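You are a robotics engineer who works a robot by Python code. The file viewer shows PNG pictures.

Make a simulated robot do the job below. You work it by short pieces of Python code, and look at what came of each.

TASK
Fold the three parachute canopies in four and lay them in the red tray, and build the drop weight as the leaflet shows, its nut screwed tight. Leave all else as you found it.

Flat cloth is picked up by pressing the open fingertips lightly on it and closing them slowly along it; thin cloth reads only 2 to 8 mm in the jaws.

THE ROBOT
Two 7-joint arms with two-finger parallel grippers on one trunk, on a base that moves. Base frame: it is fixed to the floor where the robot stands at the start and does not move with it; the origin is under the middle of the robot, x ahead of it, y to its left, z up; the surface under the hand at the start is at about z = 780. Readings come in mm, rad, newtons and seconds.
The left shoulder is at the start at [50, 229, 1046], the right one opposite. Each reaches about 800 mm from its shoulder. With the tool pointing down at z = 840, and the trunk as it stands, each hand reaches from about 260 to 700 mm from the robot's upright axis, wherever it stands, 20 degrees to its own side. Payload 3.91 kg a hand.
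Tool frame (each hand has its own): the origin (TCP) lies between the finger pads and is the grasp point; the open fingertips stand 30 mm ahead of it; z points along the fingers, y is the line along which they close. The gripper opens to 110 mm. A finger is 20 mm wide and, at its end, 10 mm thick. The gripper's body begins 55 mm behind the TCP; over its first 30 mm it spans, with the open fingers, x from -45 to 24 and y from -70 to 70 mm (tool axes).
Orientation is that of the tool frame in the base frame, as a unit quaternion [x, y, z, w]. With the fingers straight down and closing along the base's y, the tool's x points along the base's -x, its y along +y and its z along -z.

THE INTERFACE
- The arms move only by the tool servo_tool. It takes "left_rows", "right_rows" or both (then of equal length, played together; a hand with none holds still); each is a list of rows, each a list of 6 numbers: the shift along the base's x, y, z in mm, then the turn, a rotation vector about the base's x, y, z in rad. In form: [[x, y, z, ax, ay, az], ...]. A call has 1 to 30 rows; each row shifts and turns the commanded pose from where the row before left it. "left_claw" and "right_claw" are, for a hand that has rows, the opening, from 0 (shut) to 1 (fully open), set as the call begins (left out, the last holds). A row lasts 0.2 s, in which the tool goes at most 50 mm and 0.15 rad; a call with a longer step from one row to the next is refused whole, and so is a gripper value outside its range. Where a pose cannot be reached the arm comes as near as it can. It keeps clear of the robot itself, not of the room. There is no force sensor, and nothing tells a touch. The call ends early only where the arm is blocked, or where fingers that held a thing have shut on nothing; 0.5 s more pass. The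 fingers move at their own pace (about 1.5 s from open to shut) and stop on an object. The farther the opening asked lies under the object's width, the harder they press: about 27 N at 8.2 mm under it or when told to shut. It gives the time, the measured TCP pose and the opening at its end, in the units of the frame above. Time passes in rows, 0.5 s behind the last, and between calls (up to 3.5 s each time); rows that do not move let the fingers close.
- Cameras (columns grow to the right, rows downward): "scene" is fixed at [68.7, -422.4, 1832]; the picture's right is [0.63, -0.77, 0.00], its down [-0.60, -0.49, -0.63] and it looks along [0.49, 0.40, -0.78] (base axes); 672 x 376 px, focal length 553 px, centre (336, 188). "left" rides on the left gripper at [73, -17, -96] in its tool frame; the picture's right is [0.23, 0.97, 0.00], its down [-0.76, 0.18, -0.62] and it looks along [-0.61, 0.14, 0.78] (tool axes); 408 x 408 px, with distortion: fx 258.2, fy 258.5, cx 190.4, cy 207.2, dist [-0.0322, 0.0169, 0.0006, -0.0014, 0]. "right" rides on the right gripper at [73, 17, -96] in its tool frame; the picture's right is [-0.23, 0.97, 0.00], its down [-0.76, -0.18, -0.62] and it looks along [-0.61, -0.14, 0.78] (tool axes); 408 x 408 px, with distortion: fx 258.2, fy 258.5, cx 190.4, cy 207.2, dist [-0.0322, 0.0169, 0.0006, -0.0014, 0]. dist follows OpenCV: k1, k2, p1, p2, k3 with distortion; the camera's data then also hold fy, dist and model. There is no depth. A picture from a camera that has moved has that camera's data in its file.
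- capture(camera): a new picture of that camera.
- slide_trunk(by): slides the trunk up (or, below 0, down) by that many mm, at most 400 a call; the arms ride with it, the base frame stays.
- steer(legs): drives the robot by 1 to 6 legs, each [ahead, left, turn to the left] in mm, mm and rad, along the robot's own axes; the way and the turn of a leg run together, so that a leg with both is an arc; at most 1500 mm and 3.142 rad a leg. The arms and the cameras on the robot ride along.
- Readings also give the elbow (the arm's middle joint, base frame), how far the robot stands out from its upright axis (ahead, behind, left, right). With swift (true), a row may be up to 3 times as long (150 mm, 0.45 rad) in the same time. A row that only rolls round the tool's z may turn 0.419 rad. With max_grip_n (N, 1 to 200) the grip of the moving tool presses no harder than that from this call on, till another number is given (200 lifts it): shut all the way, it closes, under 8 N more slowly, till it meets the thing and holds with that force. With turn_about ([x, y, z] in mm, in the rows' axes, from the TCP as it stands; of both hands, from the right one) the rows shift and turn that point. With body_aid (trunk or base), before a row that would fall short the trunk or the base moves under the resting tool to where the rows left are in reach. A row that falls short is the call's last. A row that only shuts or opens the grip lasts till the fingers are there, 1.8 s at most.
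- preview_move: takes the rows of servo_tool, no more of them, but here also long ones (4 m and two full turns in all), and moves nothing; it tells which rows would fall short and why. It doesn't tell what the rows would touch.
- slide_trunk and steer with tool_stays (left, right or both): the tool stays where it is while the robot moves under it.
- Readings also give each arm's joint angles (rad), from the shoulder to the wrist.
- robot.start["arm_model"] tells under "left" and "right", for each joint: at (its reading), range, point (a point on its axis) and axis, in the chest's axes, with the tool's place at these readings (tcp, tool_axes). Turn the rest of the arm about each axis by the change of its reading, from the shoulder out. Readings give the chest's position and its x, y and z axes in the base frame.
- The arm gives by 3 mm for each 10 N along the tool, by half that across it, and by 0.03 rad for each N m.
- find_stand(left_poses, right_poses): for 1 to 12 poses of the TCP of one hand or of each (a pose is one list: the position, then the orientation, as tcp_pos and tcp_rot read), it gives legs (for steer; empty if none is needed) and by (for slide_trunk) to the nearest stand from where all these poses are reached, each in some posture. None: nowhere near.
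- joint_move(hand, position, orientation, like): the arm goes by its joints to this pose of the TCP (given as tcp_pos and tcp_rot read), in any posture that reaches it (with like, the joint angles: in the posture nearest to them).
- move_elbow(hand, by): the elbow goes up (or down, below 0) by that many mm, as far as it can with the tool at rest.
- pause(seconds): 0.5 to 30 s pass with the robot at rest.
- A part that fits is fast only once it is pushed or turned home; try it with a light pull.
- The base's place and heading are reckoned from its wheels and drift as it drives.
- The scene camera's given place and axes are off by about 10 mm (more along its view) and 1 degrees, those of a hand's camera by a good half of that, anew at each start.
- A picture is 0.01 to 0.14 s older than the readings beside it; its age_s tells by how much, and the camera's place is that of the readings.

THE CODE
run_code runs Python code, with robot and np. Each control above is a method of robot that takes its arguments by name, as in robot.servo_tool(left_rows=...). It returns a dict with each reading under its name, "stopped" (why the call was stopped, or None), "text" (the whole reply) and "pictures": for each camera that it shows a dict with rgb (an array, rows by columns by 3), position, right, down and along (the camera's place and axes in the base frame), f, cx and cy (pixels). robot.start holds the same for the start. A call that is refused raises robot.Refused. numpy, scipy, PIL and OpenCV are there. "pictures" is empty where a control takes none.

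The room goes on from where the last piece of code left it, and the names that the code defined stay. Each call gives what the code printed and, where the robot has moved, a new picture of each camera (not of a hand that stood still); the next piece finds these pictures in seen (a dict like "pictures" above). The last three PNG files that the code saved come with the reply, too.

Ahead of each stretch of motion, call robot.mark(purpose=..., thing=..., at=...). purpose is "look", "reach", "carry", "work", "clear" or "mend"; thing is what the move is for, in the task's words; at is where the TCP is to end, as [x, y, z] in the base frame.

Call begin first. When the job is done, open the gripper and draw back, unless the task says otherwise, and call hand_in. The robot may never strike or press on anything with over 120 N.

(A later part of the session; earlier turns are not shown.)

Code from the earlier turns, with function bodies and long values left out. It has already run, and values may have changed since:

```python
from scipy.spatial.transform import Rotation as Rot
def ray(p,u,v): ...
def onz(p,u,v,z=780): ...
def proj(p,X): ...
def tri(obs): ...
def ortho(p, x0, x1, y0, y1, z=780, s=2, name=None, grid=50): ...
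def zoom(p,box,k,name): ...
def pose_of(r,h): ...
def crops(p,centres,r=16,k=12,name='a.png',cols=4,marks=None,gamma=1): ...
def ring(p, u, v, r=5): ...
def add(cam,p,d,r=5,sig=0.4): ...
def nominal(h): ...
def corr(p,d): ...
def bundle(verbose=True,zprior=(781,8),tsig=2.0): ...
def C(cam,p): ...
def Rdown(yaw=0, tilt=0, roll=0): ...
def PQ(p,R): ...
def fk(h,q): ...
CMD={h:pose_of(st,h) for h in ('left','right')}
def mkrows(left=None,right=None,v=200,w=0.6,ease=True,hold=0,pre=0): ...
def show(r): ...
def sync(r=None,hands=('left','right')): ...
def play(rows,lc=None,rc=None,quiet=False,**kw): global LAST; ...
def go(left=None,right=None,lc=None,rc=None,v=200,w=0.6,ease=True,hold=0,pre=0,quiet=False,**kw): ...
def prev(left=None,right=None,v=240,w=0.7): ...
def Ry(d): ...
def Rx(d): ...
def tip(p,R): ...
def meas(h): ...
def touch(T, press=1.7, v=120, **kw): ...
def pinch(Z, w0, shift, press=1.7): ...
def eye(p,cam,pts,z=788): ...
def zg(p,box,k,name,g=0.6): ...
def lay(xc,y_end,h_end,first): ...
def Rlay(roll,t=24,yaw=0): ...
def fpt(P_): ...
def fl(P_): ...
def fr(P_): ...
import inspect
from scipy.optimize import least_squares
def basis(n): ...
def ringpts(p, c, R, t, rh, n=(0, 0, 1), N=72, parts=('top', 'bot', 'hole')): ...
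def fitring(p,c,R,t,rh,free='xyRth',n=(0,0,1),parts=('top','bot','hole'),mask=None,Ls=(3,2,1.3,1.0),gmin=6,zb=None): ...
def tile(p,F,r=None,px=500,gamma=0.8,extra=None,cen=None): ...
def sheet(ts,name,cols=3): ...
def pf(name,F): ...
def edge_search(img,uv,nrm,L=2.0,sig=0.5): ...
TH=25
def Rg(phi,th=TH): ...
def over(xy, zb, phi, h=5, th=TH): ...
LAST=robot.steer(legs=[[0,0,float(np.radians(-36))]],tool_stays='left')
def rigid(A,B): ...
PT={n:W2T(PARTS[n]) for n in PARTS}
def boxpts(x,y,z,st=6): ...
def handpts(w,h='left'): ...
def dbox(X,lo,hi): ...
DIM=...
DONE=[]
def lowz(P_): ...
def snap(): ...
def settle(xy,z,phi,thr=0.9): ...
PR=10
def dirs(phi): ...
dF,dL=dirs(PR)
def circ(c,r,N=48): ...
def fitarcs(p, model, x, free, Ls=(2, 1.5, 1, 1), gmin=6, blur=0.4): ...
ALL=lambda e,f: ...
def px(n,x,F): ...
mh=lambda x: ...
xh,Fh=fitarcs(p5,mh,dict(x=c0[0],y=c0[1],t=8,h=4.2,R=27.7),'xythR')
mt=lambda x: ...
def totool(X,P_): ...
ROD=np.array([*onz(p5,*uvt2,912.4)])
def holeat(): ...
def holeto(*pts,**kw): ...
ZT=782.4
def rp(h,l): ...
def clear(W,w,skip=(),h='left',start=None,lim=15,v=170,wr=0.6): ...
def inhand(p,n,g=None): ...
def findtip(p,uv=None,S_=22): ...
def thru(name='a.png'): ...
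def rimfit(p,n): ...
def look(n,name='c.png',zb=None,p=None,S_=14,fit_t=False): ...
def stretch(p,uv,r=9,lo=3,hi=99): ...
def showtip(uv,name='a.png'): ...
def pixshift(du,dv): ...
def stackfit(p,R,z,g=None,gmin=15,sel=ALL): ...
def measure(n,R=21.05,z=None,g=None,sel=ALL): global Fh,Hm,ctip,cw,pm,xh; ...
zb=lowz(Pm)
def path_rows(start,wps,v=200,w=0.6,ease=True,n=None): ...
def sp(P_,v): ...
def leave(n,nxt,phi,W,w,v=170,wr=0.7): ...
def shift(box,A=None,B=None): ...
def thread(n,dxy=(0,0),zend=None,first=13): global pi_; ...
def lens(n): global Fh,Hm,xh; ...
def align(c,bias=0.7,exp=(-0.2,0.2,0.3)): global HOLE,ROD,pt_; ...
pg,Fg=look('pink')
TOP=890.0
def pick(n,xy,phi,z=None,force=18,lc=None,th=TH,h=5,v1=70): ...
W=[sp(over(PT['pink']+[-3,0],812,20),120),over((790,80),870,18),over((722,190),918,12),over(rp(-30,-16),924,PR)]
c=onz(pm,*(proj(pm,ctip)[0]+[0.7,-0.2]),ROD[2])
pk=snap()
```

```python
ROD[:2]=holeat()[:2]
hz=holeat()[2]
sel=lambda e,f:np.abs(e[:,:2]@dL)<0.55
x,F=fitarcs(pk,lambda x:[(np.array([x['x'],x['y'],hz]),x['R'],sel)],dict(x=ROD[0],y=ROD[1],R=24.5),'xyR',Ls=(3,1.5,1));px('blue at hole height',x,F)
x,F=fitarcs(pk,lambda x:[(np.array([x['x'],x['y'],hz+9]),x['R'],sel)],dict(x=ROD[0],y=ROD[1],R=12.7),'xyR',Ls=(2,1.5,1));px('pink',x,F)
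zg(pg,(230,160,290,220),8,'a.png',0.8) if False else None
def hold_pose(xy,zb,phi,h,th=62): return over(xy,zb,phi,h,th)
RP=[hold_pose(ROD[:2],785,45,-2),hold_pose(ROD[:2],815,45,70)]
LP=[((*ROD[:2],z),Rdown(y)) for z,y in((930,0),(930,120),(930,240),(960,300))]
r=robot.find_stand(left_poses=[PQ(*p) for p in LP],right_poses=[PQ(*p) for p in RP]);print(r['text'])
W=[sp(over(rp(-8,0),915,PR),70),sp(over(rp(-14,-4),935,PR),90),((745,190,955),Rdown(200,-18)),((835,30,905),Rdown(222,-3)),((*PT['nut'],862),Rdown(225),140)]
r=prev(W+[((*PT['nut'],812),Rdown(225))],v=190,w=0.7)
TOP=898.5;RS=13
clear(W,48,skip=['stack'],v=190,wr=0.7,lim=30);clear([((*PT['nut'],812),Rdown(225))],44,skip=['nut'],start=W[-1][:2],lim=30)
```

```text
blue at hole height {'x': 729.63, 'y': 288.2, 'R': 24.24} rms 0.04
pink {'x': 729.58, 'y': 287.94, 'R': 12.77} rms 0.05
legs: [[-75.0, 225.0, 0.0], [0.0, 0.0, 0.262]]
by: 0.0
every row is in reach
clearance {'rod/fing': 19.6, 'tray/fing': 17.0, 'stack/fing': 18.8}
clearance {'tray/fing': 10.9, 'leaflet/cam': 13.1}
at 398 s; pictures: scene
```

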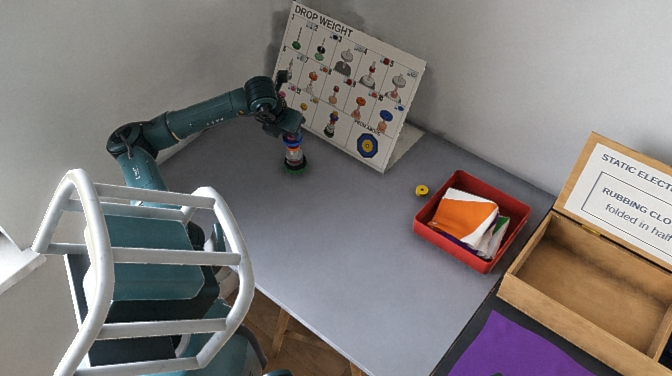

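```python
def mapto(P_,new):
    x,y,a=LAST['robot x, y, heading'];Rc=Rot.from_euler('z',a).as_matrix();Rn=Rot.from_euler('z',new[2]).as_matrix()
    M=Rc@Rn.T;return (M@(np.array(P_[0],float)-[new[0],new[1],0])+[x,y,0],M@P_[1])
for st in [(185,15,0.0),(175,15,0.12),(170,30,0.0),(150,20,0.0),(185,15,-0.1)]:
    print(st)
    for phi in (45,):
        WRr=[mapto(p,st) for p in [over(ROD[:2],880,phi,170,45),hold_pose(ROD[:2],815,phi,70),hold_pose(ROD[:2],785,phi,-2)]]
        prev(None,WRr,v=600,w=2)
    WLl=[mapto(((*(ROD[:2]+d),z),Rdown(y)),st) for z,y,d in((965,225,[-40,-50]),(945,300,[0,0]),(930,200,[0,0]),(930,100,[0,0]),(930,-15,[0,0]))]
    prev(WLl,None,v=600,w=2)
```

```text
(185, 15, 0.0)
every row is in reach
every row is in reach
(175, 15, 0.12)
every row is in reach
every row is in reach
(170, 30, 0.0)
every row is in reach
every row is in reach
(150, 20, 0.0)
every row is in reach
every row is in reach
(185, 15, -0.1)
every row is in reach
every row is in reach
at 398 s; pictures: scene
```

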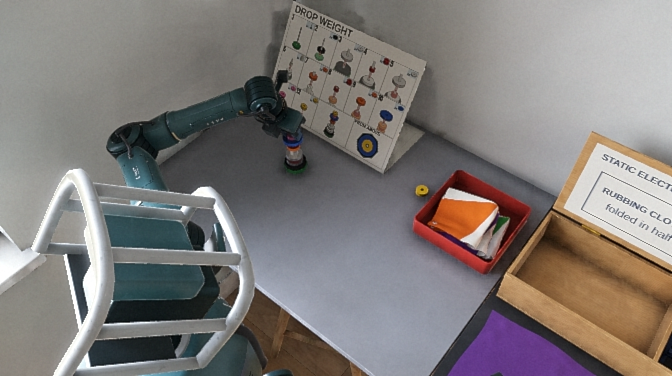

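```python
W=[sp(over(rp(-8,0),915,PR),70),sp(over(rp(-14,-4),935,PR),90),((745,190,955),Rdown(198,-18)),((835,30,905),Rdown(213,-3)),((*PT['nut'],862),Rdown(215),140)]
robot.mark(purpose='clear',thing='pink ring',at=W[1][0].round().tolist())
r=play({'left':[[0.]*6]},lc=46,quiet=True);print('open',r['left_gripper_width'])
robot.mark(purpose='reach',thing='yellow nut',at=[*PT['nut'].round().tolist(),814])
go(W,v=190,w=0.7,hold=1)
pg,Fg=look('nut',fit_t=True,zb=784,S_=16)
uv=proj(pg,Fg['c'])[0];sheet([tile(pg,None,r=32,cen=uv,px=800,gamma=0.9)],'a.png',1)
```

```text
open 46.2
t=402.8 
 L tcp [859.4 -17.4 862.5] err [-1.7 -0.1  0.5] rot 0.003 w 46.2 elbow [ 607.  146. 1068.] q [1.67, 0.61, -1.84, 0.67, -1.35, 1.5, 1.25]
 R tcp [ 352.6 -398.7  989.4] err [-0.3  0.2 -0.2] rot 0.000 w 85.2 elbow [  50. -528. 1073.] q [1.68, 0.99, -1.26, 2.06, -1.43, 1.66, 0.4] 
 base [124.7, -2.3, -0.599] out [680.0, 300.0, 500.0, 540.0] chest z 1046.5
nut c [857.82, -21.21, 794.23] D 30.06 t 10.23 hole 8.40 rms 0.10 {'top': 64, 'hole': 36, 'bot': 25}
  shift [-3.3 -3.9]
at 403 s; pictures: scene, left, c.png, a.png
```

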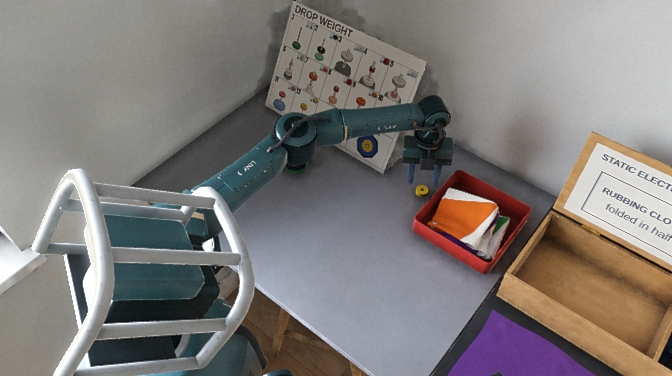

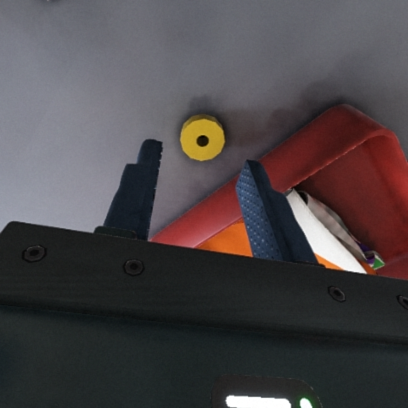

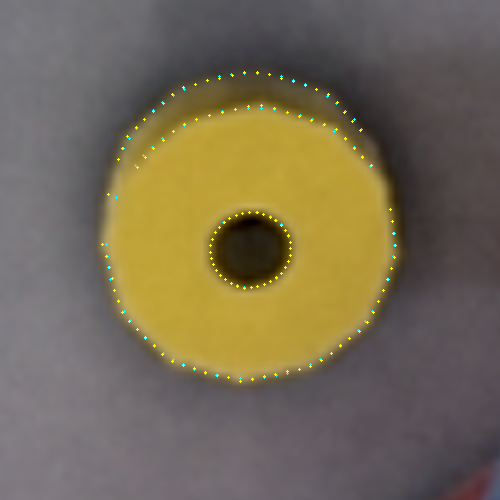

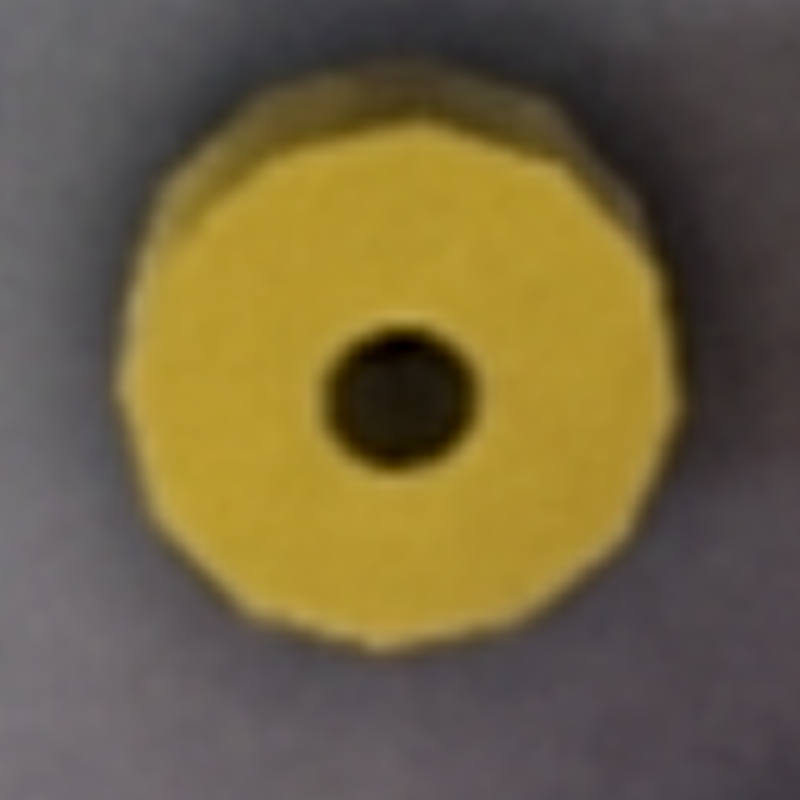

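```python
cs_=[(425,120),(565,163),(658,272),(685,405),(630,535),(515,625),(380,655),(248,610),(152,515),(117,387)]
X=np.array([onz(pg,uv[0]+(a-400)/12.5,uv[1]+(b-400)/12.5,795.5) for a,b in cs_]);c=onz(pg,*uv,795.5)
ang=np.degrees(np.arctan2(*(X-c)[:,[1,0]].T));print(ang%30,np.linalg.norm((X-c)[:,:2],axis=1))
a0=np.degrees(np.angle(np.exp(12j*np.radians(ang)).mean()))/12;print('corners at',a0,'flats at',a0+15)
yaw=a0+15+30*round((212-a0-15)/30);print('yaw',yaw,'c',c)
PT['nut']=c[:2];YN=yaw
e=meas('left')-CMD['left'][0];tgt=c[:2]-0.7*e[:2]
W=[((*tgt,835),Rdown(yaw)),((*tgt,812.3),Rdown(yaw),60)]
assert clear(W,46,skip=['nut'],lim=30)>5
go(W,v=80,hold=1)
pn=snap();Pn=pose_of(LAST,'left');zb=Pn[0][2]-30
F=fitring(pn,(*c[:2],zb+11.5),14.8,11.5,4.2,free='xyRht',zb=zb,Ls=(4,2,1.5,1),gmin=4);pf('nut',F);print('in tool',totool(F['c'],Pn).round(2))
sheet([tile(pn,F,px=700),tile(pn,None,r=45,cen=proj(pn,F['c'])[0],px=700)],'a.png',2)
```

```text
[14.4 15.6 15.9 16.6 16.1 14.5 15.  14.5 14.2 14.8] [15.5 15.6 15.4 15.6 15.4 15.4 15.7 15.2 15.3 15.5]
corners at -14.853393293406134 flats at 0.14660670659386632
yaw 210.14660670659387 c [858.2 -20.7 795.5]
clearance {'tray/fing': 2.5, 'leaflet/cam': 24.8}
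Traceback (most recent call last):
  File "code153", line 10, in <module>
    assert clear(W,46,skip=['nut'],lim=30)>5
           ^^^^^^^^^^^^^^^^^^^^^^^^^^^^^^^^^
AssertionError
at 403 s; pictures: none, as the robot has not moved
```

```python
zg(pg,(130,90,408,290),4,'a.png',0.55)
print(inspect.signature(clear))
for u,v in [(152,238),(200,200),(280,145),(335,105),(200,243),(290,185),(375,135)]: print((u,v),[onz(pg,u,v,z)[:2].round(1).tolist() for z in (784,828)])
```

```text
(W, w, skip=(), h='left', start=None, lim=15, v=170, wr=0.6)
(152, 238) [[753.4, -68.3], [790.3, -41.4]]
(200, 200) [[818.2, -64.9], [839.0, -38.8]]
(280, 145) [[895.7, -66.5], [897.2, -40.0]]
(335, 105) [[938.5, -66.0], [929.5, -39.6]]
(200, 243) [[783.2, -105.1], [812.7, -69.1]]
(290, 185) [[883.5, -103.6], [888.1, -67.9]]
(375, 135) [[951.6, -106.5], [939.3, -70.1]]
at 403 s; pictures: a.png
```

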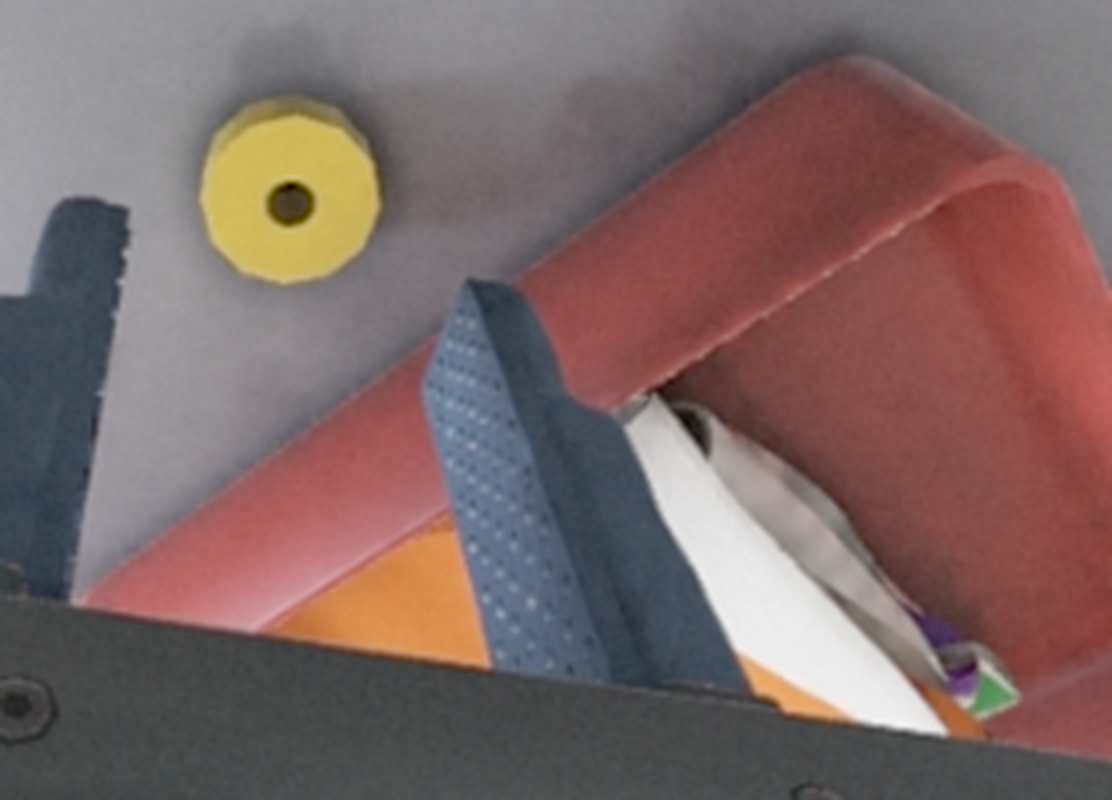

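```python
OFF=np.array([-8,7,0.])
clear(W,40,skip=['nut'],lim=30)
go(W,v=60,hold=1,lc=40)
pn=snap();Pn=pose_of(LAST,'left');zb=Pn[0][2]-30
F=fitring(pn,(*c[:2],zb+11.5),15.1,11.5,4.2,free='xyRht',zb=zb,Ls=(4,2,1.5,1),gmin=4);pf('nut',F);print('in tool',totool(F['c'],Pn).round(2))
sheet([tile(pn,F,px=700),tile(pn,None,r=45,cen=proj(pn,F['c'])[0],px=700)],'a.png',2)
```

```text
clearance {'tray/fing': 6.1, 'leaflet/cam': 24.6}
t=404.2 
 L tcp [858.1 -20.2 814.6] err [-1.3  0.5  2.3] rot 0.005 w 40.3 elbow [ 607.  140. 1044.] q [1.58, 0.6, -1.84, 0.65, -1.36, 1.42, 1.16]
 R tcp [ 352.2 -398.8  989.5] err [-0.7  0.1 -0.1] rot 0.000 w 85.2 elbow [  50. -528. 1074.] q [1.68, 0.99, -1.26, 2.06, -1.43, 1.66, 0.4] 
 base [124.6, -2.3, -0.599] out [680.0, 300.0, 490.0, 540.0] chest z 1046.5
nut c [858.02, -21.57, 794.79] D 30.27 t 10.19 hole 8.53 rms 0.13 {'top': 66, 'hole': 36, 'bot': 27}
in tool [-0.8  1.1 19.8]
at 404 s; pictures: scene, left, a.png
```

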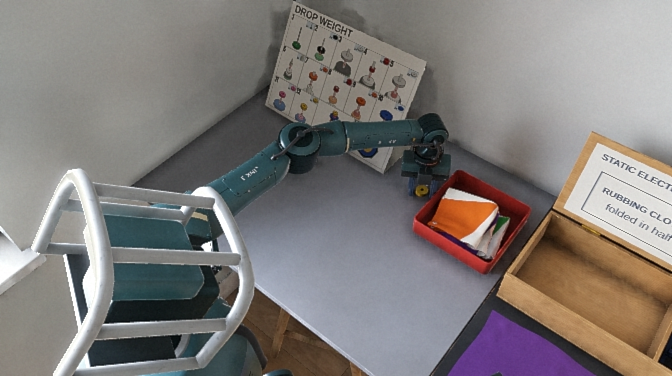

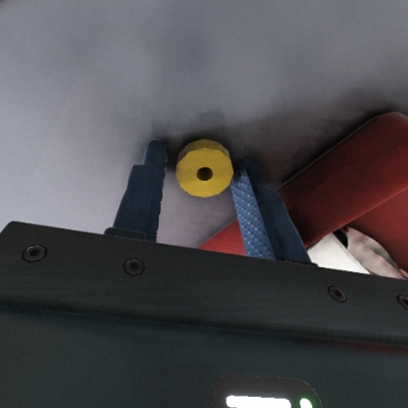

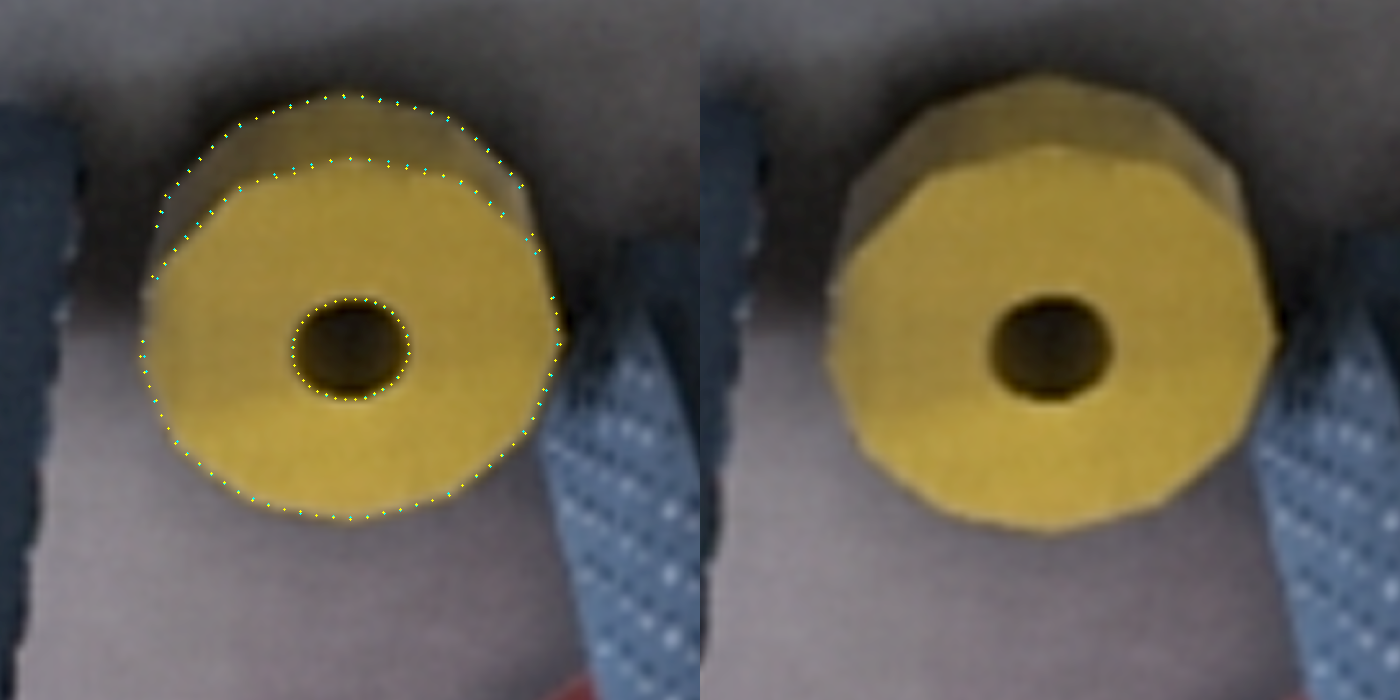

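```python
r=play({'left':[[0.]*6]},lc=0,max_grip_n=200,quiet=True);print('width',r['left_gripper_width']);assert 25<r['left_gripper_width']<32
DONE.append('nut');DIM['nut']=(30,10.2)
NEW=(165,15,0.0)
tg=mapto(((666,318,978),Rdown(YN+34.3)),NEW)
W=[((*CMD['left'][0][:2],865),Rdown(YN),120),((800,-25,930),Rdown(YN)),tg]
assert clear(W,30)>5
robot.mark(purpose='carry',thing='yellow nut to the rod',at=[729,288,930])
go(W,v=190)
LAST=robot.steer(legs=[[34,28,0.599]]);sync();show(LAST)
```

```text
width 27.9
clearance {'tray/fing': 10.4}
t=407.3 
 L tcp [708.6 -33.9 978.7] err [-0.7  0.6  0.7] rot 0.007 w 27.9 elbow [ 586.  237. 1129.] q [1.99, 0.88, -1.8, 1.52, -1.32, 1.69, 1.74]
 R tcp [ 352.6 -398.8  989.3] err [-0.3  0.1 -0.3] rot 0.000 w 85.2 elbow [  50. -528. 1073.] q [1.68, 0.99, -1.26, 2.06, -1.43, 1.66, 0.4] 
 base [124.7, -2.3, -0.599] out [560.0, 300.0, 520.0, 540.0] chest z 1046.3
t=409.4 
 L tcp [666.5 314.  978.9] err [0. 0. 0.] rot 0.000 w 27.9 elbow [ 413.  471. 1129.] q [1.99, 0.88, -1.8, 1.51, -1.31, 1.69, 1.74]
 R tcp [ 575.7 -187.3  989.7] err [0. 0. 0.] rot 0.000 w 85.2 elbow [ 397. -463. 1073.] q [1.68, 0.99, -1.26, 2.06, -1.43, 1.66, 0.4] 
 base [163.4, 14.5, -0.008] out [560.0, 300.0, 520.0, 540.0] chest z 1046.3
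at 409 s; pictures: scene, right, left
```

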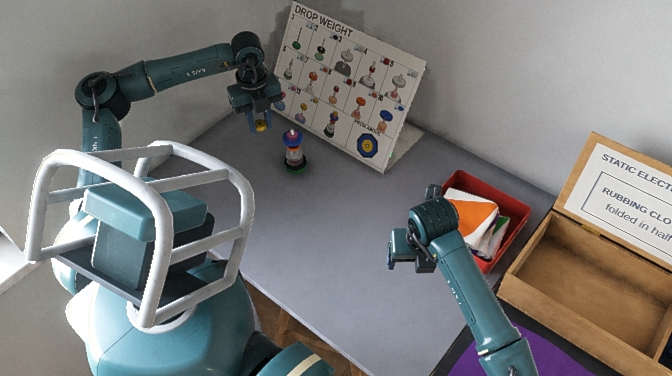

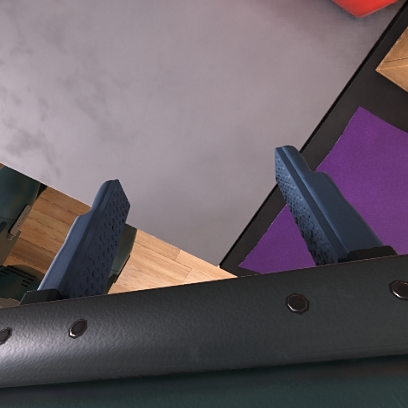

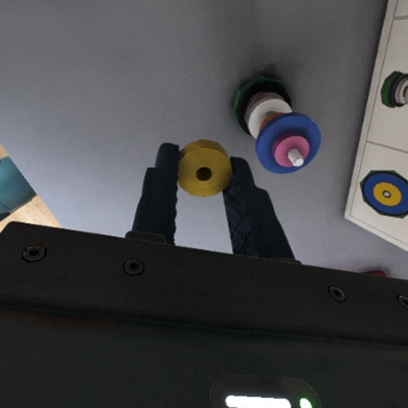

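```python
pw=C('left',seen['left']);sw=C('scene',seen['scene'])
def bluefit(p,g,sel=lambda e,f:f<0.3,R=24.7):
    x,F=fitarcs(p,lambda x:[(np.array([x['x'],x['y'],x['z']]),R,sel)],dict(x=g[0],y=g[1],z=g[2]),'xyz',Ls=(4,2,1.2,1),gmin=10);px('blue',x,F);return x,F
g=onz(pw,289,144,887.3);xb,Fb=bluefit(pw,g,sel=ALL)
print('at 887.3',onz(pw,*proj(pw,Fb['c'])[0],887.3))
zg(pw,(220,65,330,185),9,'a.png',0.6);sheet([tile(pw,Fb,r=45,px=700)],'b.png',1)
print('scene',onz(sw,294.5,167,790))
```

```text
blue {'x': 731.0, 'y': 281.05, 'z': 889.26} rms 0.07
at 887.3 [731.6 279.9 887.3]
scene [727.7 271.6 790. ]
at 409 s; pictures: a.png, b.png
```

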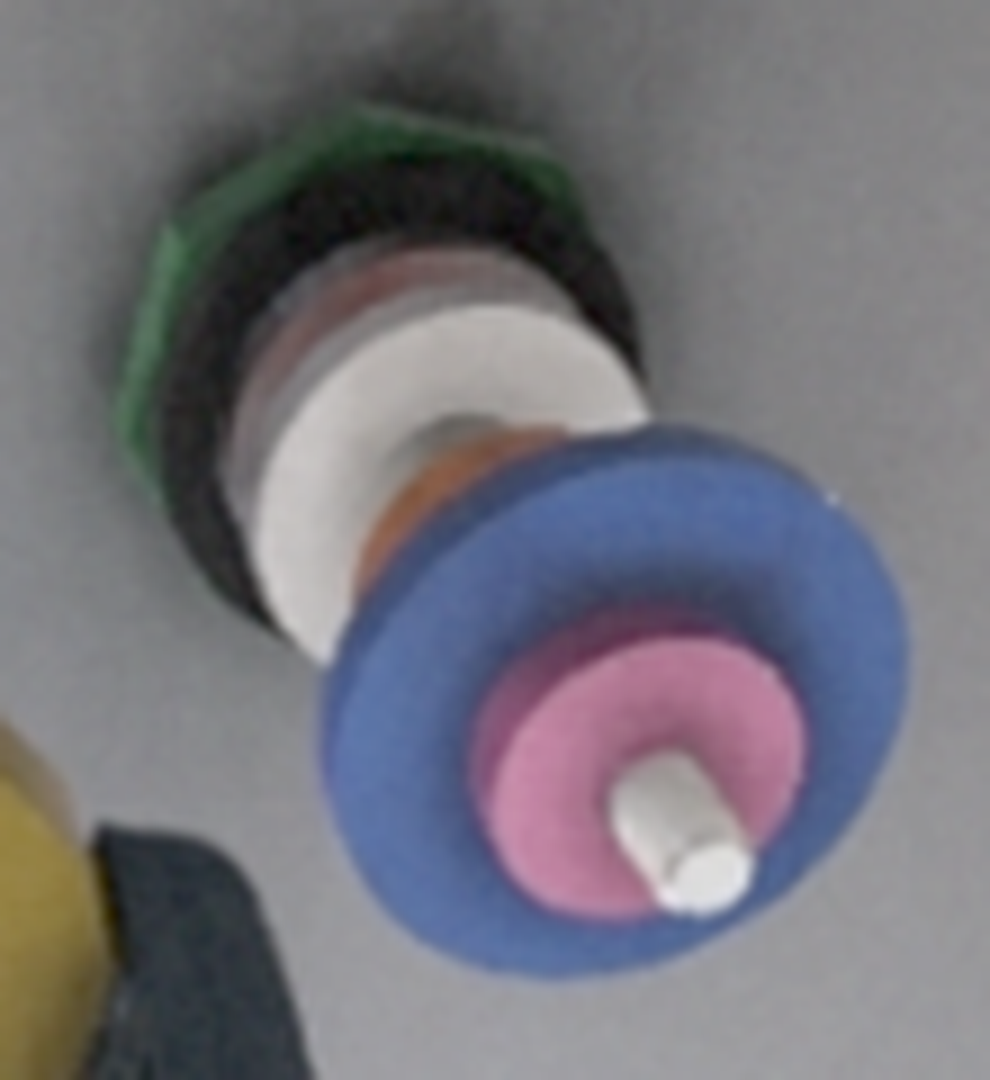

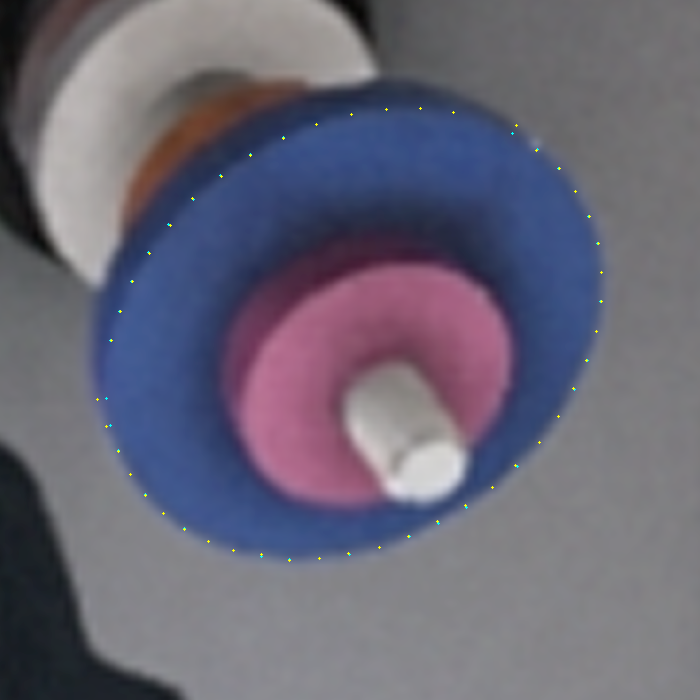

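```python
Z9=lambda a,b:(220+a/9-.5,65+b/9-.5)
X=np.array([onz(pw,*Z9(a,b),784.5) for a,b in [(117,428),(168,228),(360,102),(545,140)]]);print(X.round(1))
ed=np.diff(X[:,:2],axis=0);an=np.degrees(np.arctan2(ed[:,1],ed[:,0]));print('edges',an%45,np.linalg.norm(ed,axis=1))
def onaxis(p,uv,xy):
    o,d=ray(p,*uv);s=((np.array(xy)-o[:2])@d[:2])/(d[:2]@d[:2]);return o+s*d
print('tip',onaxis(pw,Z9(712,876),Fb['c'][:2]).round(1),'pink top',onaxis(pw,Z9(650,778),Fb['c'][:2]).round(1))
a8=np.degrees(np.angle(np.exp(8j*np.radians(an)).mean()))/8;PH=a8+45*round((44-a8)/45);print('phi',PH)
ST=np.array([731.,281.])
WR=[over((600,40),900,PH-5,0,40),over(ST,825,PH,110,58),sp(over(ST,800,PH,62,62),120)]
r=prev(None,WR+[over(ST,785,PH,-2,62)],v=200,w=0.7)
```

```text
[[699.9 279.6 784.5]
 [708.9 302.  784.5]
 [732.2 310.9 784.5]
 [753.1 302.1 784.5]]
edges [23.1 21.1 22.2] [24.1 25.  22.7]
tip [731.1 281.1 914.1] pink top [731.3 281.2 897.4]
phi 22.141425532849233
every row is in reach
at 409 s; pictures: scene
```

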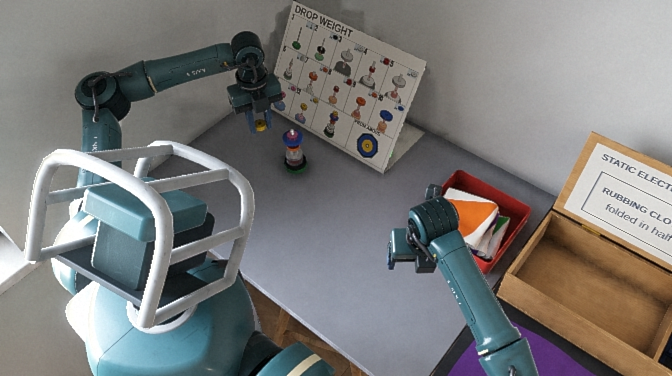

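```python
PH=67.1;ROD=np.array([731.1,281.1,914.1]);TOP=897.4;RS=25;OFF=np.array([-2,8,0.])
WR=[over((625,10),895,56,0,40),over(ST,815,PH,110,60),sp(over(ST,794,PH,52,62),110)]
r=prev(None,WR+[over(ST,785,PH,-2,62)],v=200,w=0.7);assert 'every row' in r['text']
clear(WR+[sp(over(ST,785,PH,-2,62),60)],85,h='right',lim=40,v=200)
robot.mark(purpose='reach',thing='green base of the drop weight, to hold it',at=over(ST,785,PH,-2,62)[0].round().tolist())
go(None,WR,v=200,w=0.7,hold=1)
```

```text
every row is in reach
clearance {'rod/fing': 38.4, 'stack/fing': 17.4, 'stack/body': 32.3, 'stack/cam': 37.5}
t=412.8 
 L tcp [666.5 314.5 978.8] err [ 0.   0.5 -0.1] rot 0.003 w 27.9 elbow [ 413.  471. 1128.] q [1.99, 0.88, -1.8, 1.51, -1.31, 1.69, 1.74]
 R tcp [702.2 213.5 816.4] err [-0.1  0.5 -0.5] rot 0.004 w 85.2 elbow [ 501. -209.  925.] q [1.16, 0.04, -1.44, 1.23, -1.98, 0.45, -0.01] 
 base [163.5, 14.5, -0.006] out [590.0, 300.0, 520.0, 300.0] chest z 1045.9
at 413 s; pictures: scene, right
```

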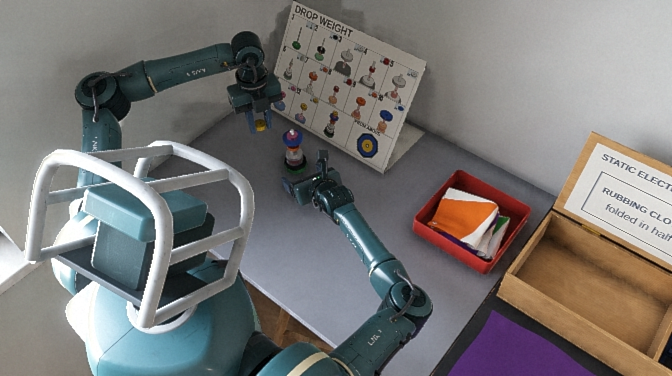

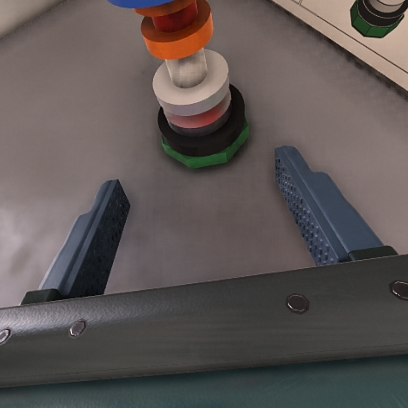

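```python
pr1=C('right',seen['right'])
zg(pr1,(125,0,270,180),7,'a.png',0.7)
pw2=snap();zg(pw2,(100,0,330,200),5,'b.png',0.7)
```

```text
at 413 s; pictures: a.png, b.png
```

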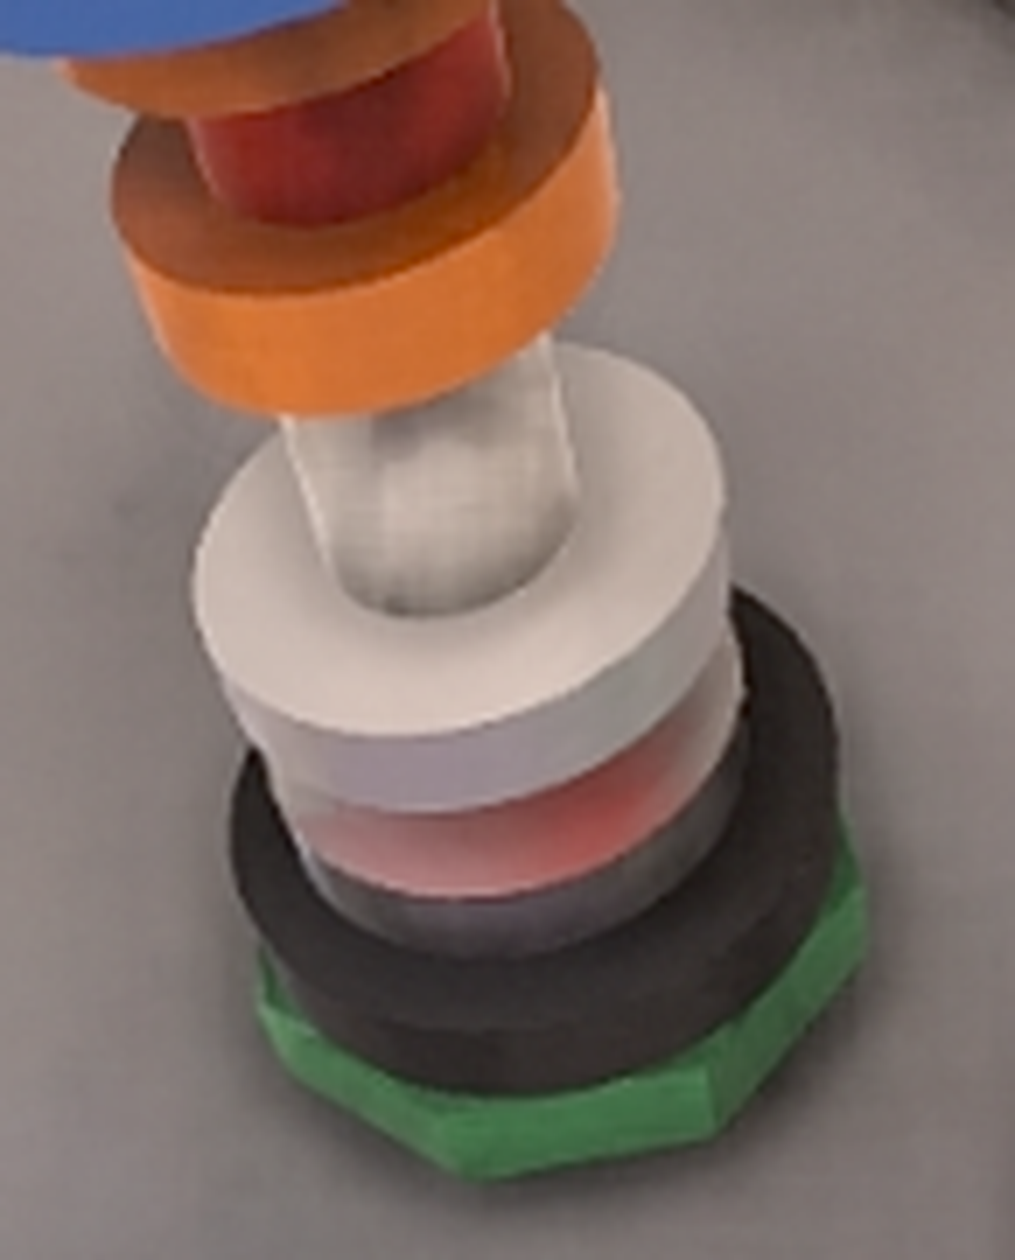

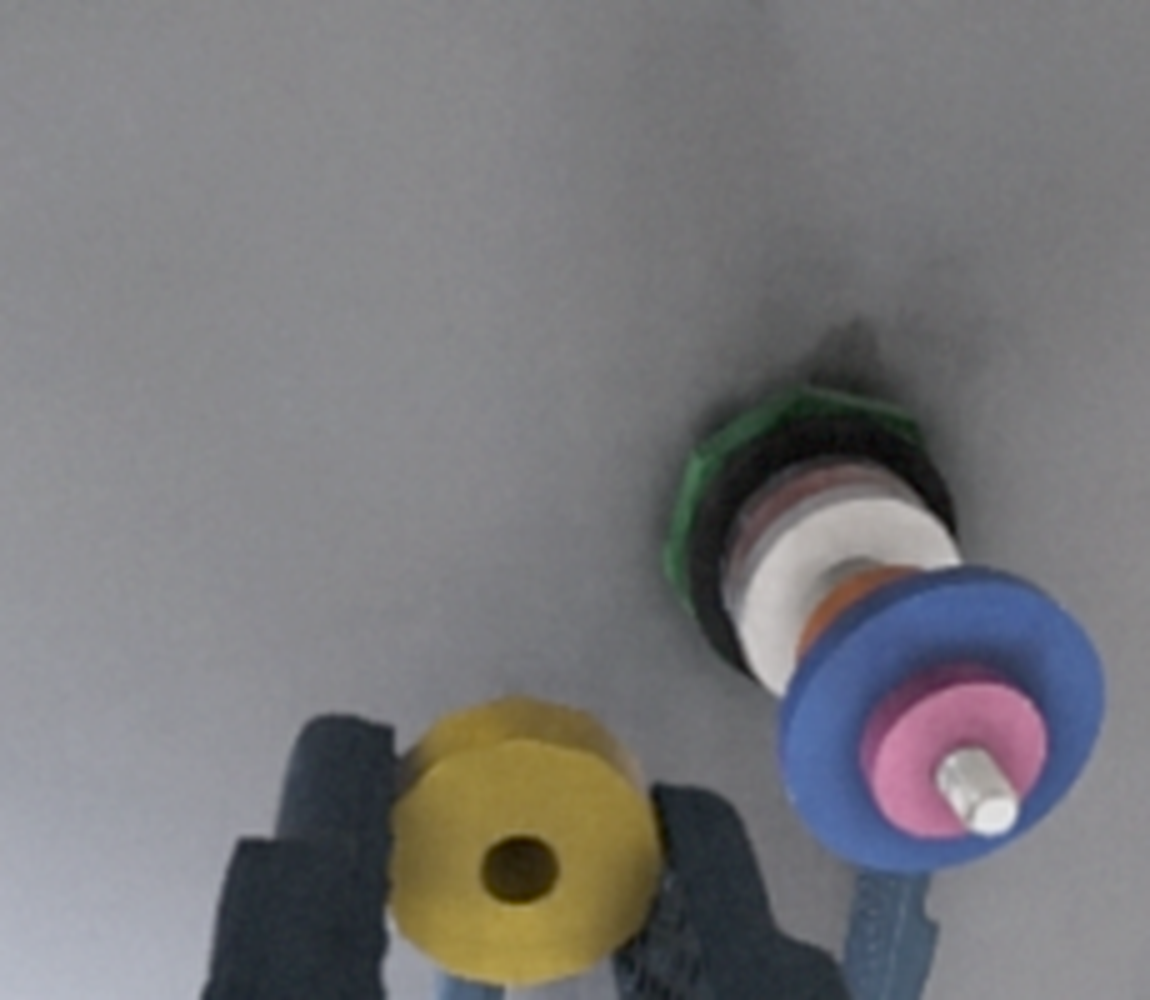

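```python
Z7=lambda a,b:(125+a/7-.5,b/7-.5)
bot=np.array([Z7(*q) for q in [(286,1068),(462,1181),(715,1140),(868,945)]]);top=np.array([Z7(*q) for q in [(258,1005),(438,1115),(703,1068),(858,878)]])
def fo(v,R):
    a=np.radians(v[3]+45*np.arange(4));P_=np.stack([v[0]+R*np.cos(a),v[1]+R*np.sin(a),0*a+v[2]],1)
    return np.r_[(proj(pr1,P_)-bot).ravel(),(proj(pr1,P_+[0,0,v[4]])-top).ravel()]
for R in (31.0,31.4):
    s=least_squares(fo,[731,281,783,180,11],args=(R,));print(R,s.x.round(2),np.abs(s.fun).max().round(2))
x,F=fitarcs(pr1,lambda x:[(np.array([x['x'],x['y'],x['z']]),21.0,lambda e,f:f>-0.7)],dict(zip('xyz',onz(pr1,*Z7(458,540),830))),'xyz',Ls=(3,2,1,1),gmin=8);px('washer top',x,F)
```

```text
31.0 [738.3 280.1 782.  178.7  10.4] 1.24
31.4 [738.9 281.6 780.2 178.7  10.6] 1.24
washer top {'x': 737.44, 'y': 280.64, 'z': 828.36} rms 0.21
at 413 s; pictures: none, as the robot has not moved
```

```python
SR=np.array([738.0,280.6]);PH=66.3
go(None,[over(SR,787,PH,25,62),over(SR,783.6,PH,-1,62)],v=60,hold=1,rc=74)
pr2=C('right',robot.capture(camera='right')['pictures']['right']);Pr=pose_of(LAST,'right');print('low',lowz(Pr))
zg(pr2,(90,30,320,260),4,'a.png',0.7)
a=np.radians(178.7+45*np.arange(8));ex=np.stack([SR[0]+31.2*np.cos(a),SR[1]+31.2*np.sin(a),0*a+781.5],1)
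sheet([tile(pr2,None,r=90,cen=(195,160),px=900,extra=np.vstack([ex,ex+[0,0,10.5]]))],'b.png',1)
```

```text
t=414.7 
 L tcp [666.5 314.5 978.8] err [ 0.   0.5 -0.1] rot 0.003 w 27.9 elbow [ 413.  471. 1128.] q [1.99, 0.88, -1.8, 1.51, -1.31, 1.69, 1.74]
 R tcp [729.4 262.5 806. ] err [-0.2  0.9 -0.5] rot 0.007 w 74.1 elbow [ 493. -137.  930.] q [1.17, -0.19, -1.41, 0.86, -1.73, 0.42, -0.33] 
 base [163.5, 14.6, -0.006] out [620.0, 300.0, 520.0, 300.0] chest z 1045.9
low 783.0749048557843
at 415 s; pictures: scene, right, a.png, b.png
```

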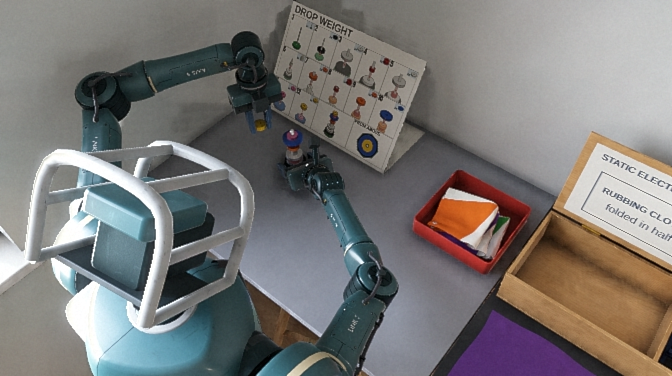

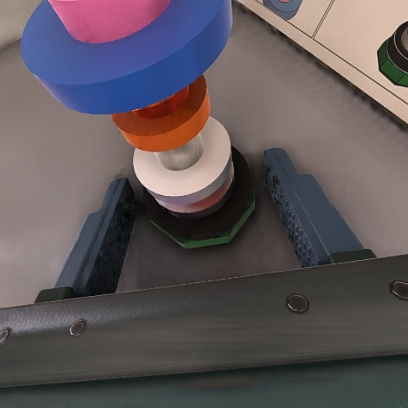

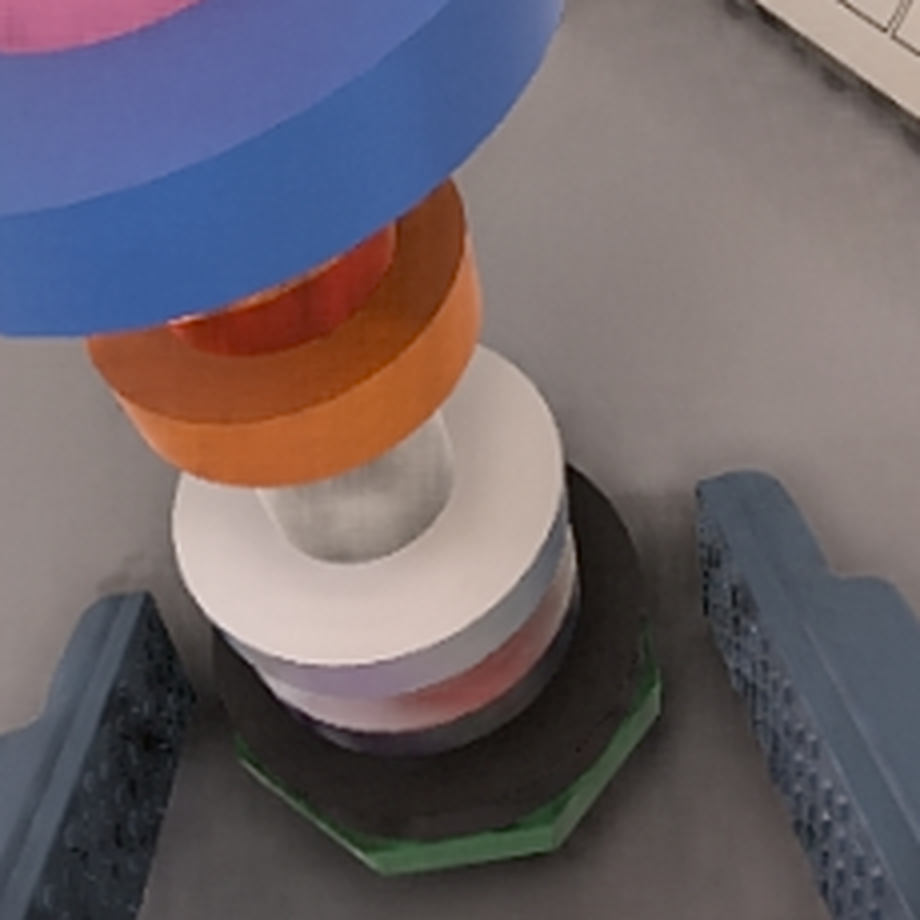

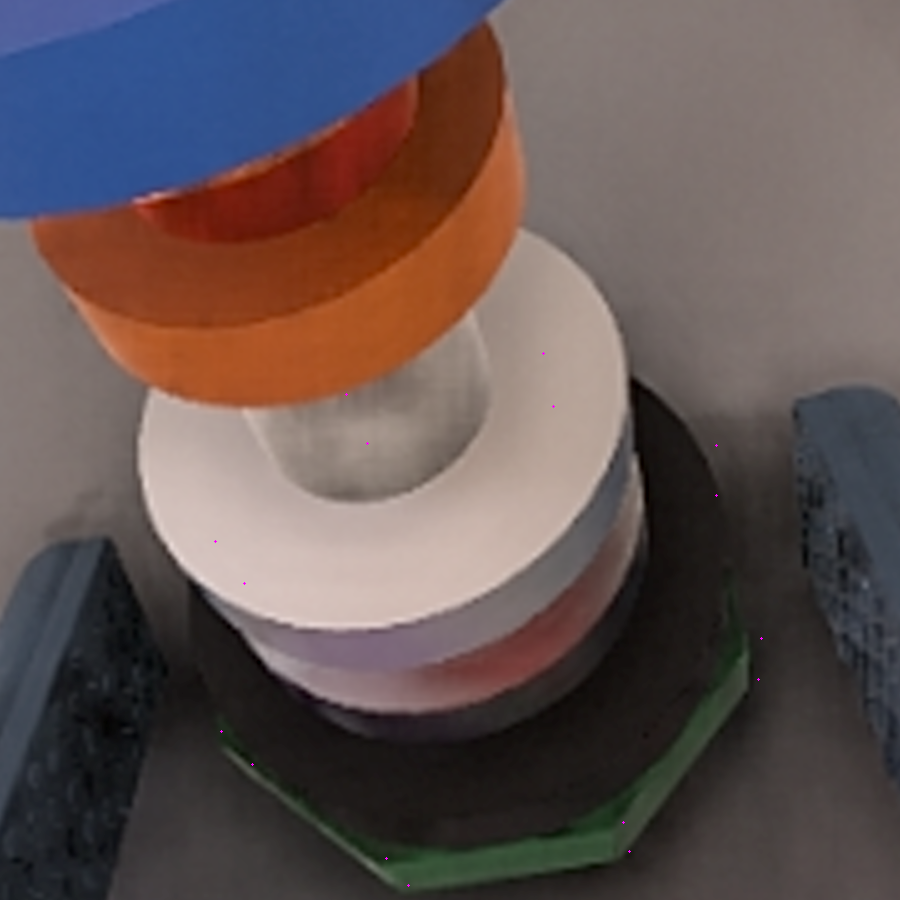

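```python
robot.mark(purpose='work',thing='hold the green base',at=meas('right').round().tolist())
r=play({'right':[[0.]*6]},rc=0,max_grip_n=200);print(r['right_gripper_width'])
pw3=snap();xb3,Fb3=bluefit(pw3,Fb['c'],sel=ALL)
YS=305
cd=-np.array([np.cos(np.radians(YS)),np.sin(np.radians(YS))])
A_=np.array([xb3['x'],xb3['y']])
W=[((*(A_-32*cd),958),Rdown(YS))]
robot.mark(purpose='carry',thing='yellow nut onto the rod',at=[*A_.round().tolist(),937])
go(W,v=120,w=0.7,hold=1)
pw4=snap();zg(pw4,(110,10,290,215),5,'a.png',0.7)
```

```text
t=415.7 
 L tcp [666.6 314.7 978.8] err [ 0.1  0.7 -0.1] rot 0.003 w 27.9 elbow [ 413.  471. 1128.] q [1.99, 0.88, -1.8, 1.51, -1.31, 1.69, 1.74]
 R tcp [729.4 262.5 806.1] err [-0.2  0.9 -0.4] rot 0.007 w 60.0 elbow [ 493. -138.  931.] q [1.17, -0.18, -1.42, 0.86, -1.75, 0.41, -0.29] 
 base [163.5, 14.6, -0.006] out [610.0, 300.0, 520.0, 300.0] chest z 1045.9
60.0
blue {'x': 730.96, 'y': 281.02, 'z': 889.37} rms 0.14
t=417.9 
 L tcp [749.6 255.6 957.9] err [ 0.3  0.8 -0.1] rot 0.003 w 27.9 elbow [ 480.  388. 1129.] q [1.9, 0.55, -1.84, 1.09, -1.28, 1.61, 2.7]
 R tcp [729.3 262.4 806.1] err [-0.3  0.8 -0.4] rot 0.007 w 60.0 elbow [ 493. -138.  931.] q [1.17, -0.18, -1.42, 0.86, -1.75, 0.41, -0.29] 
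 base [163.5, 14.6, -0.006] out [640.0, 300.0, 440.0, 300.0] chest z 1045.9
at 418 s; pictures: scene, right, left, a.png
```

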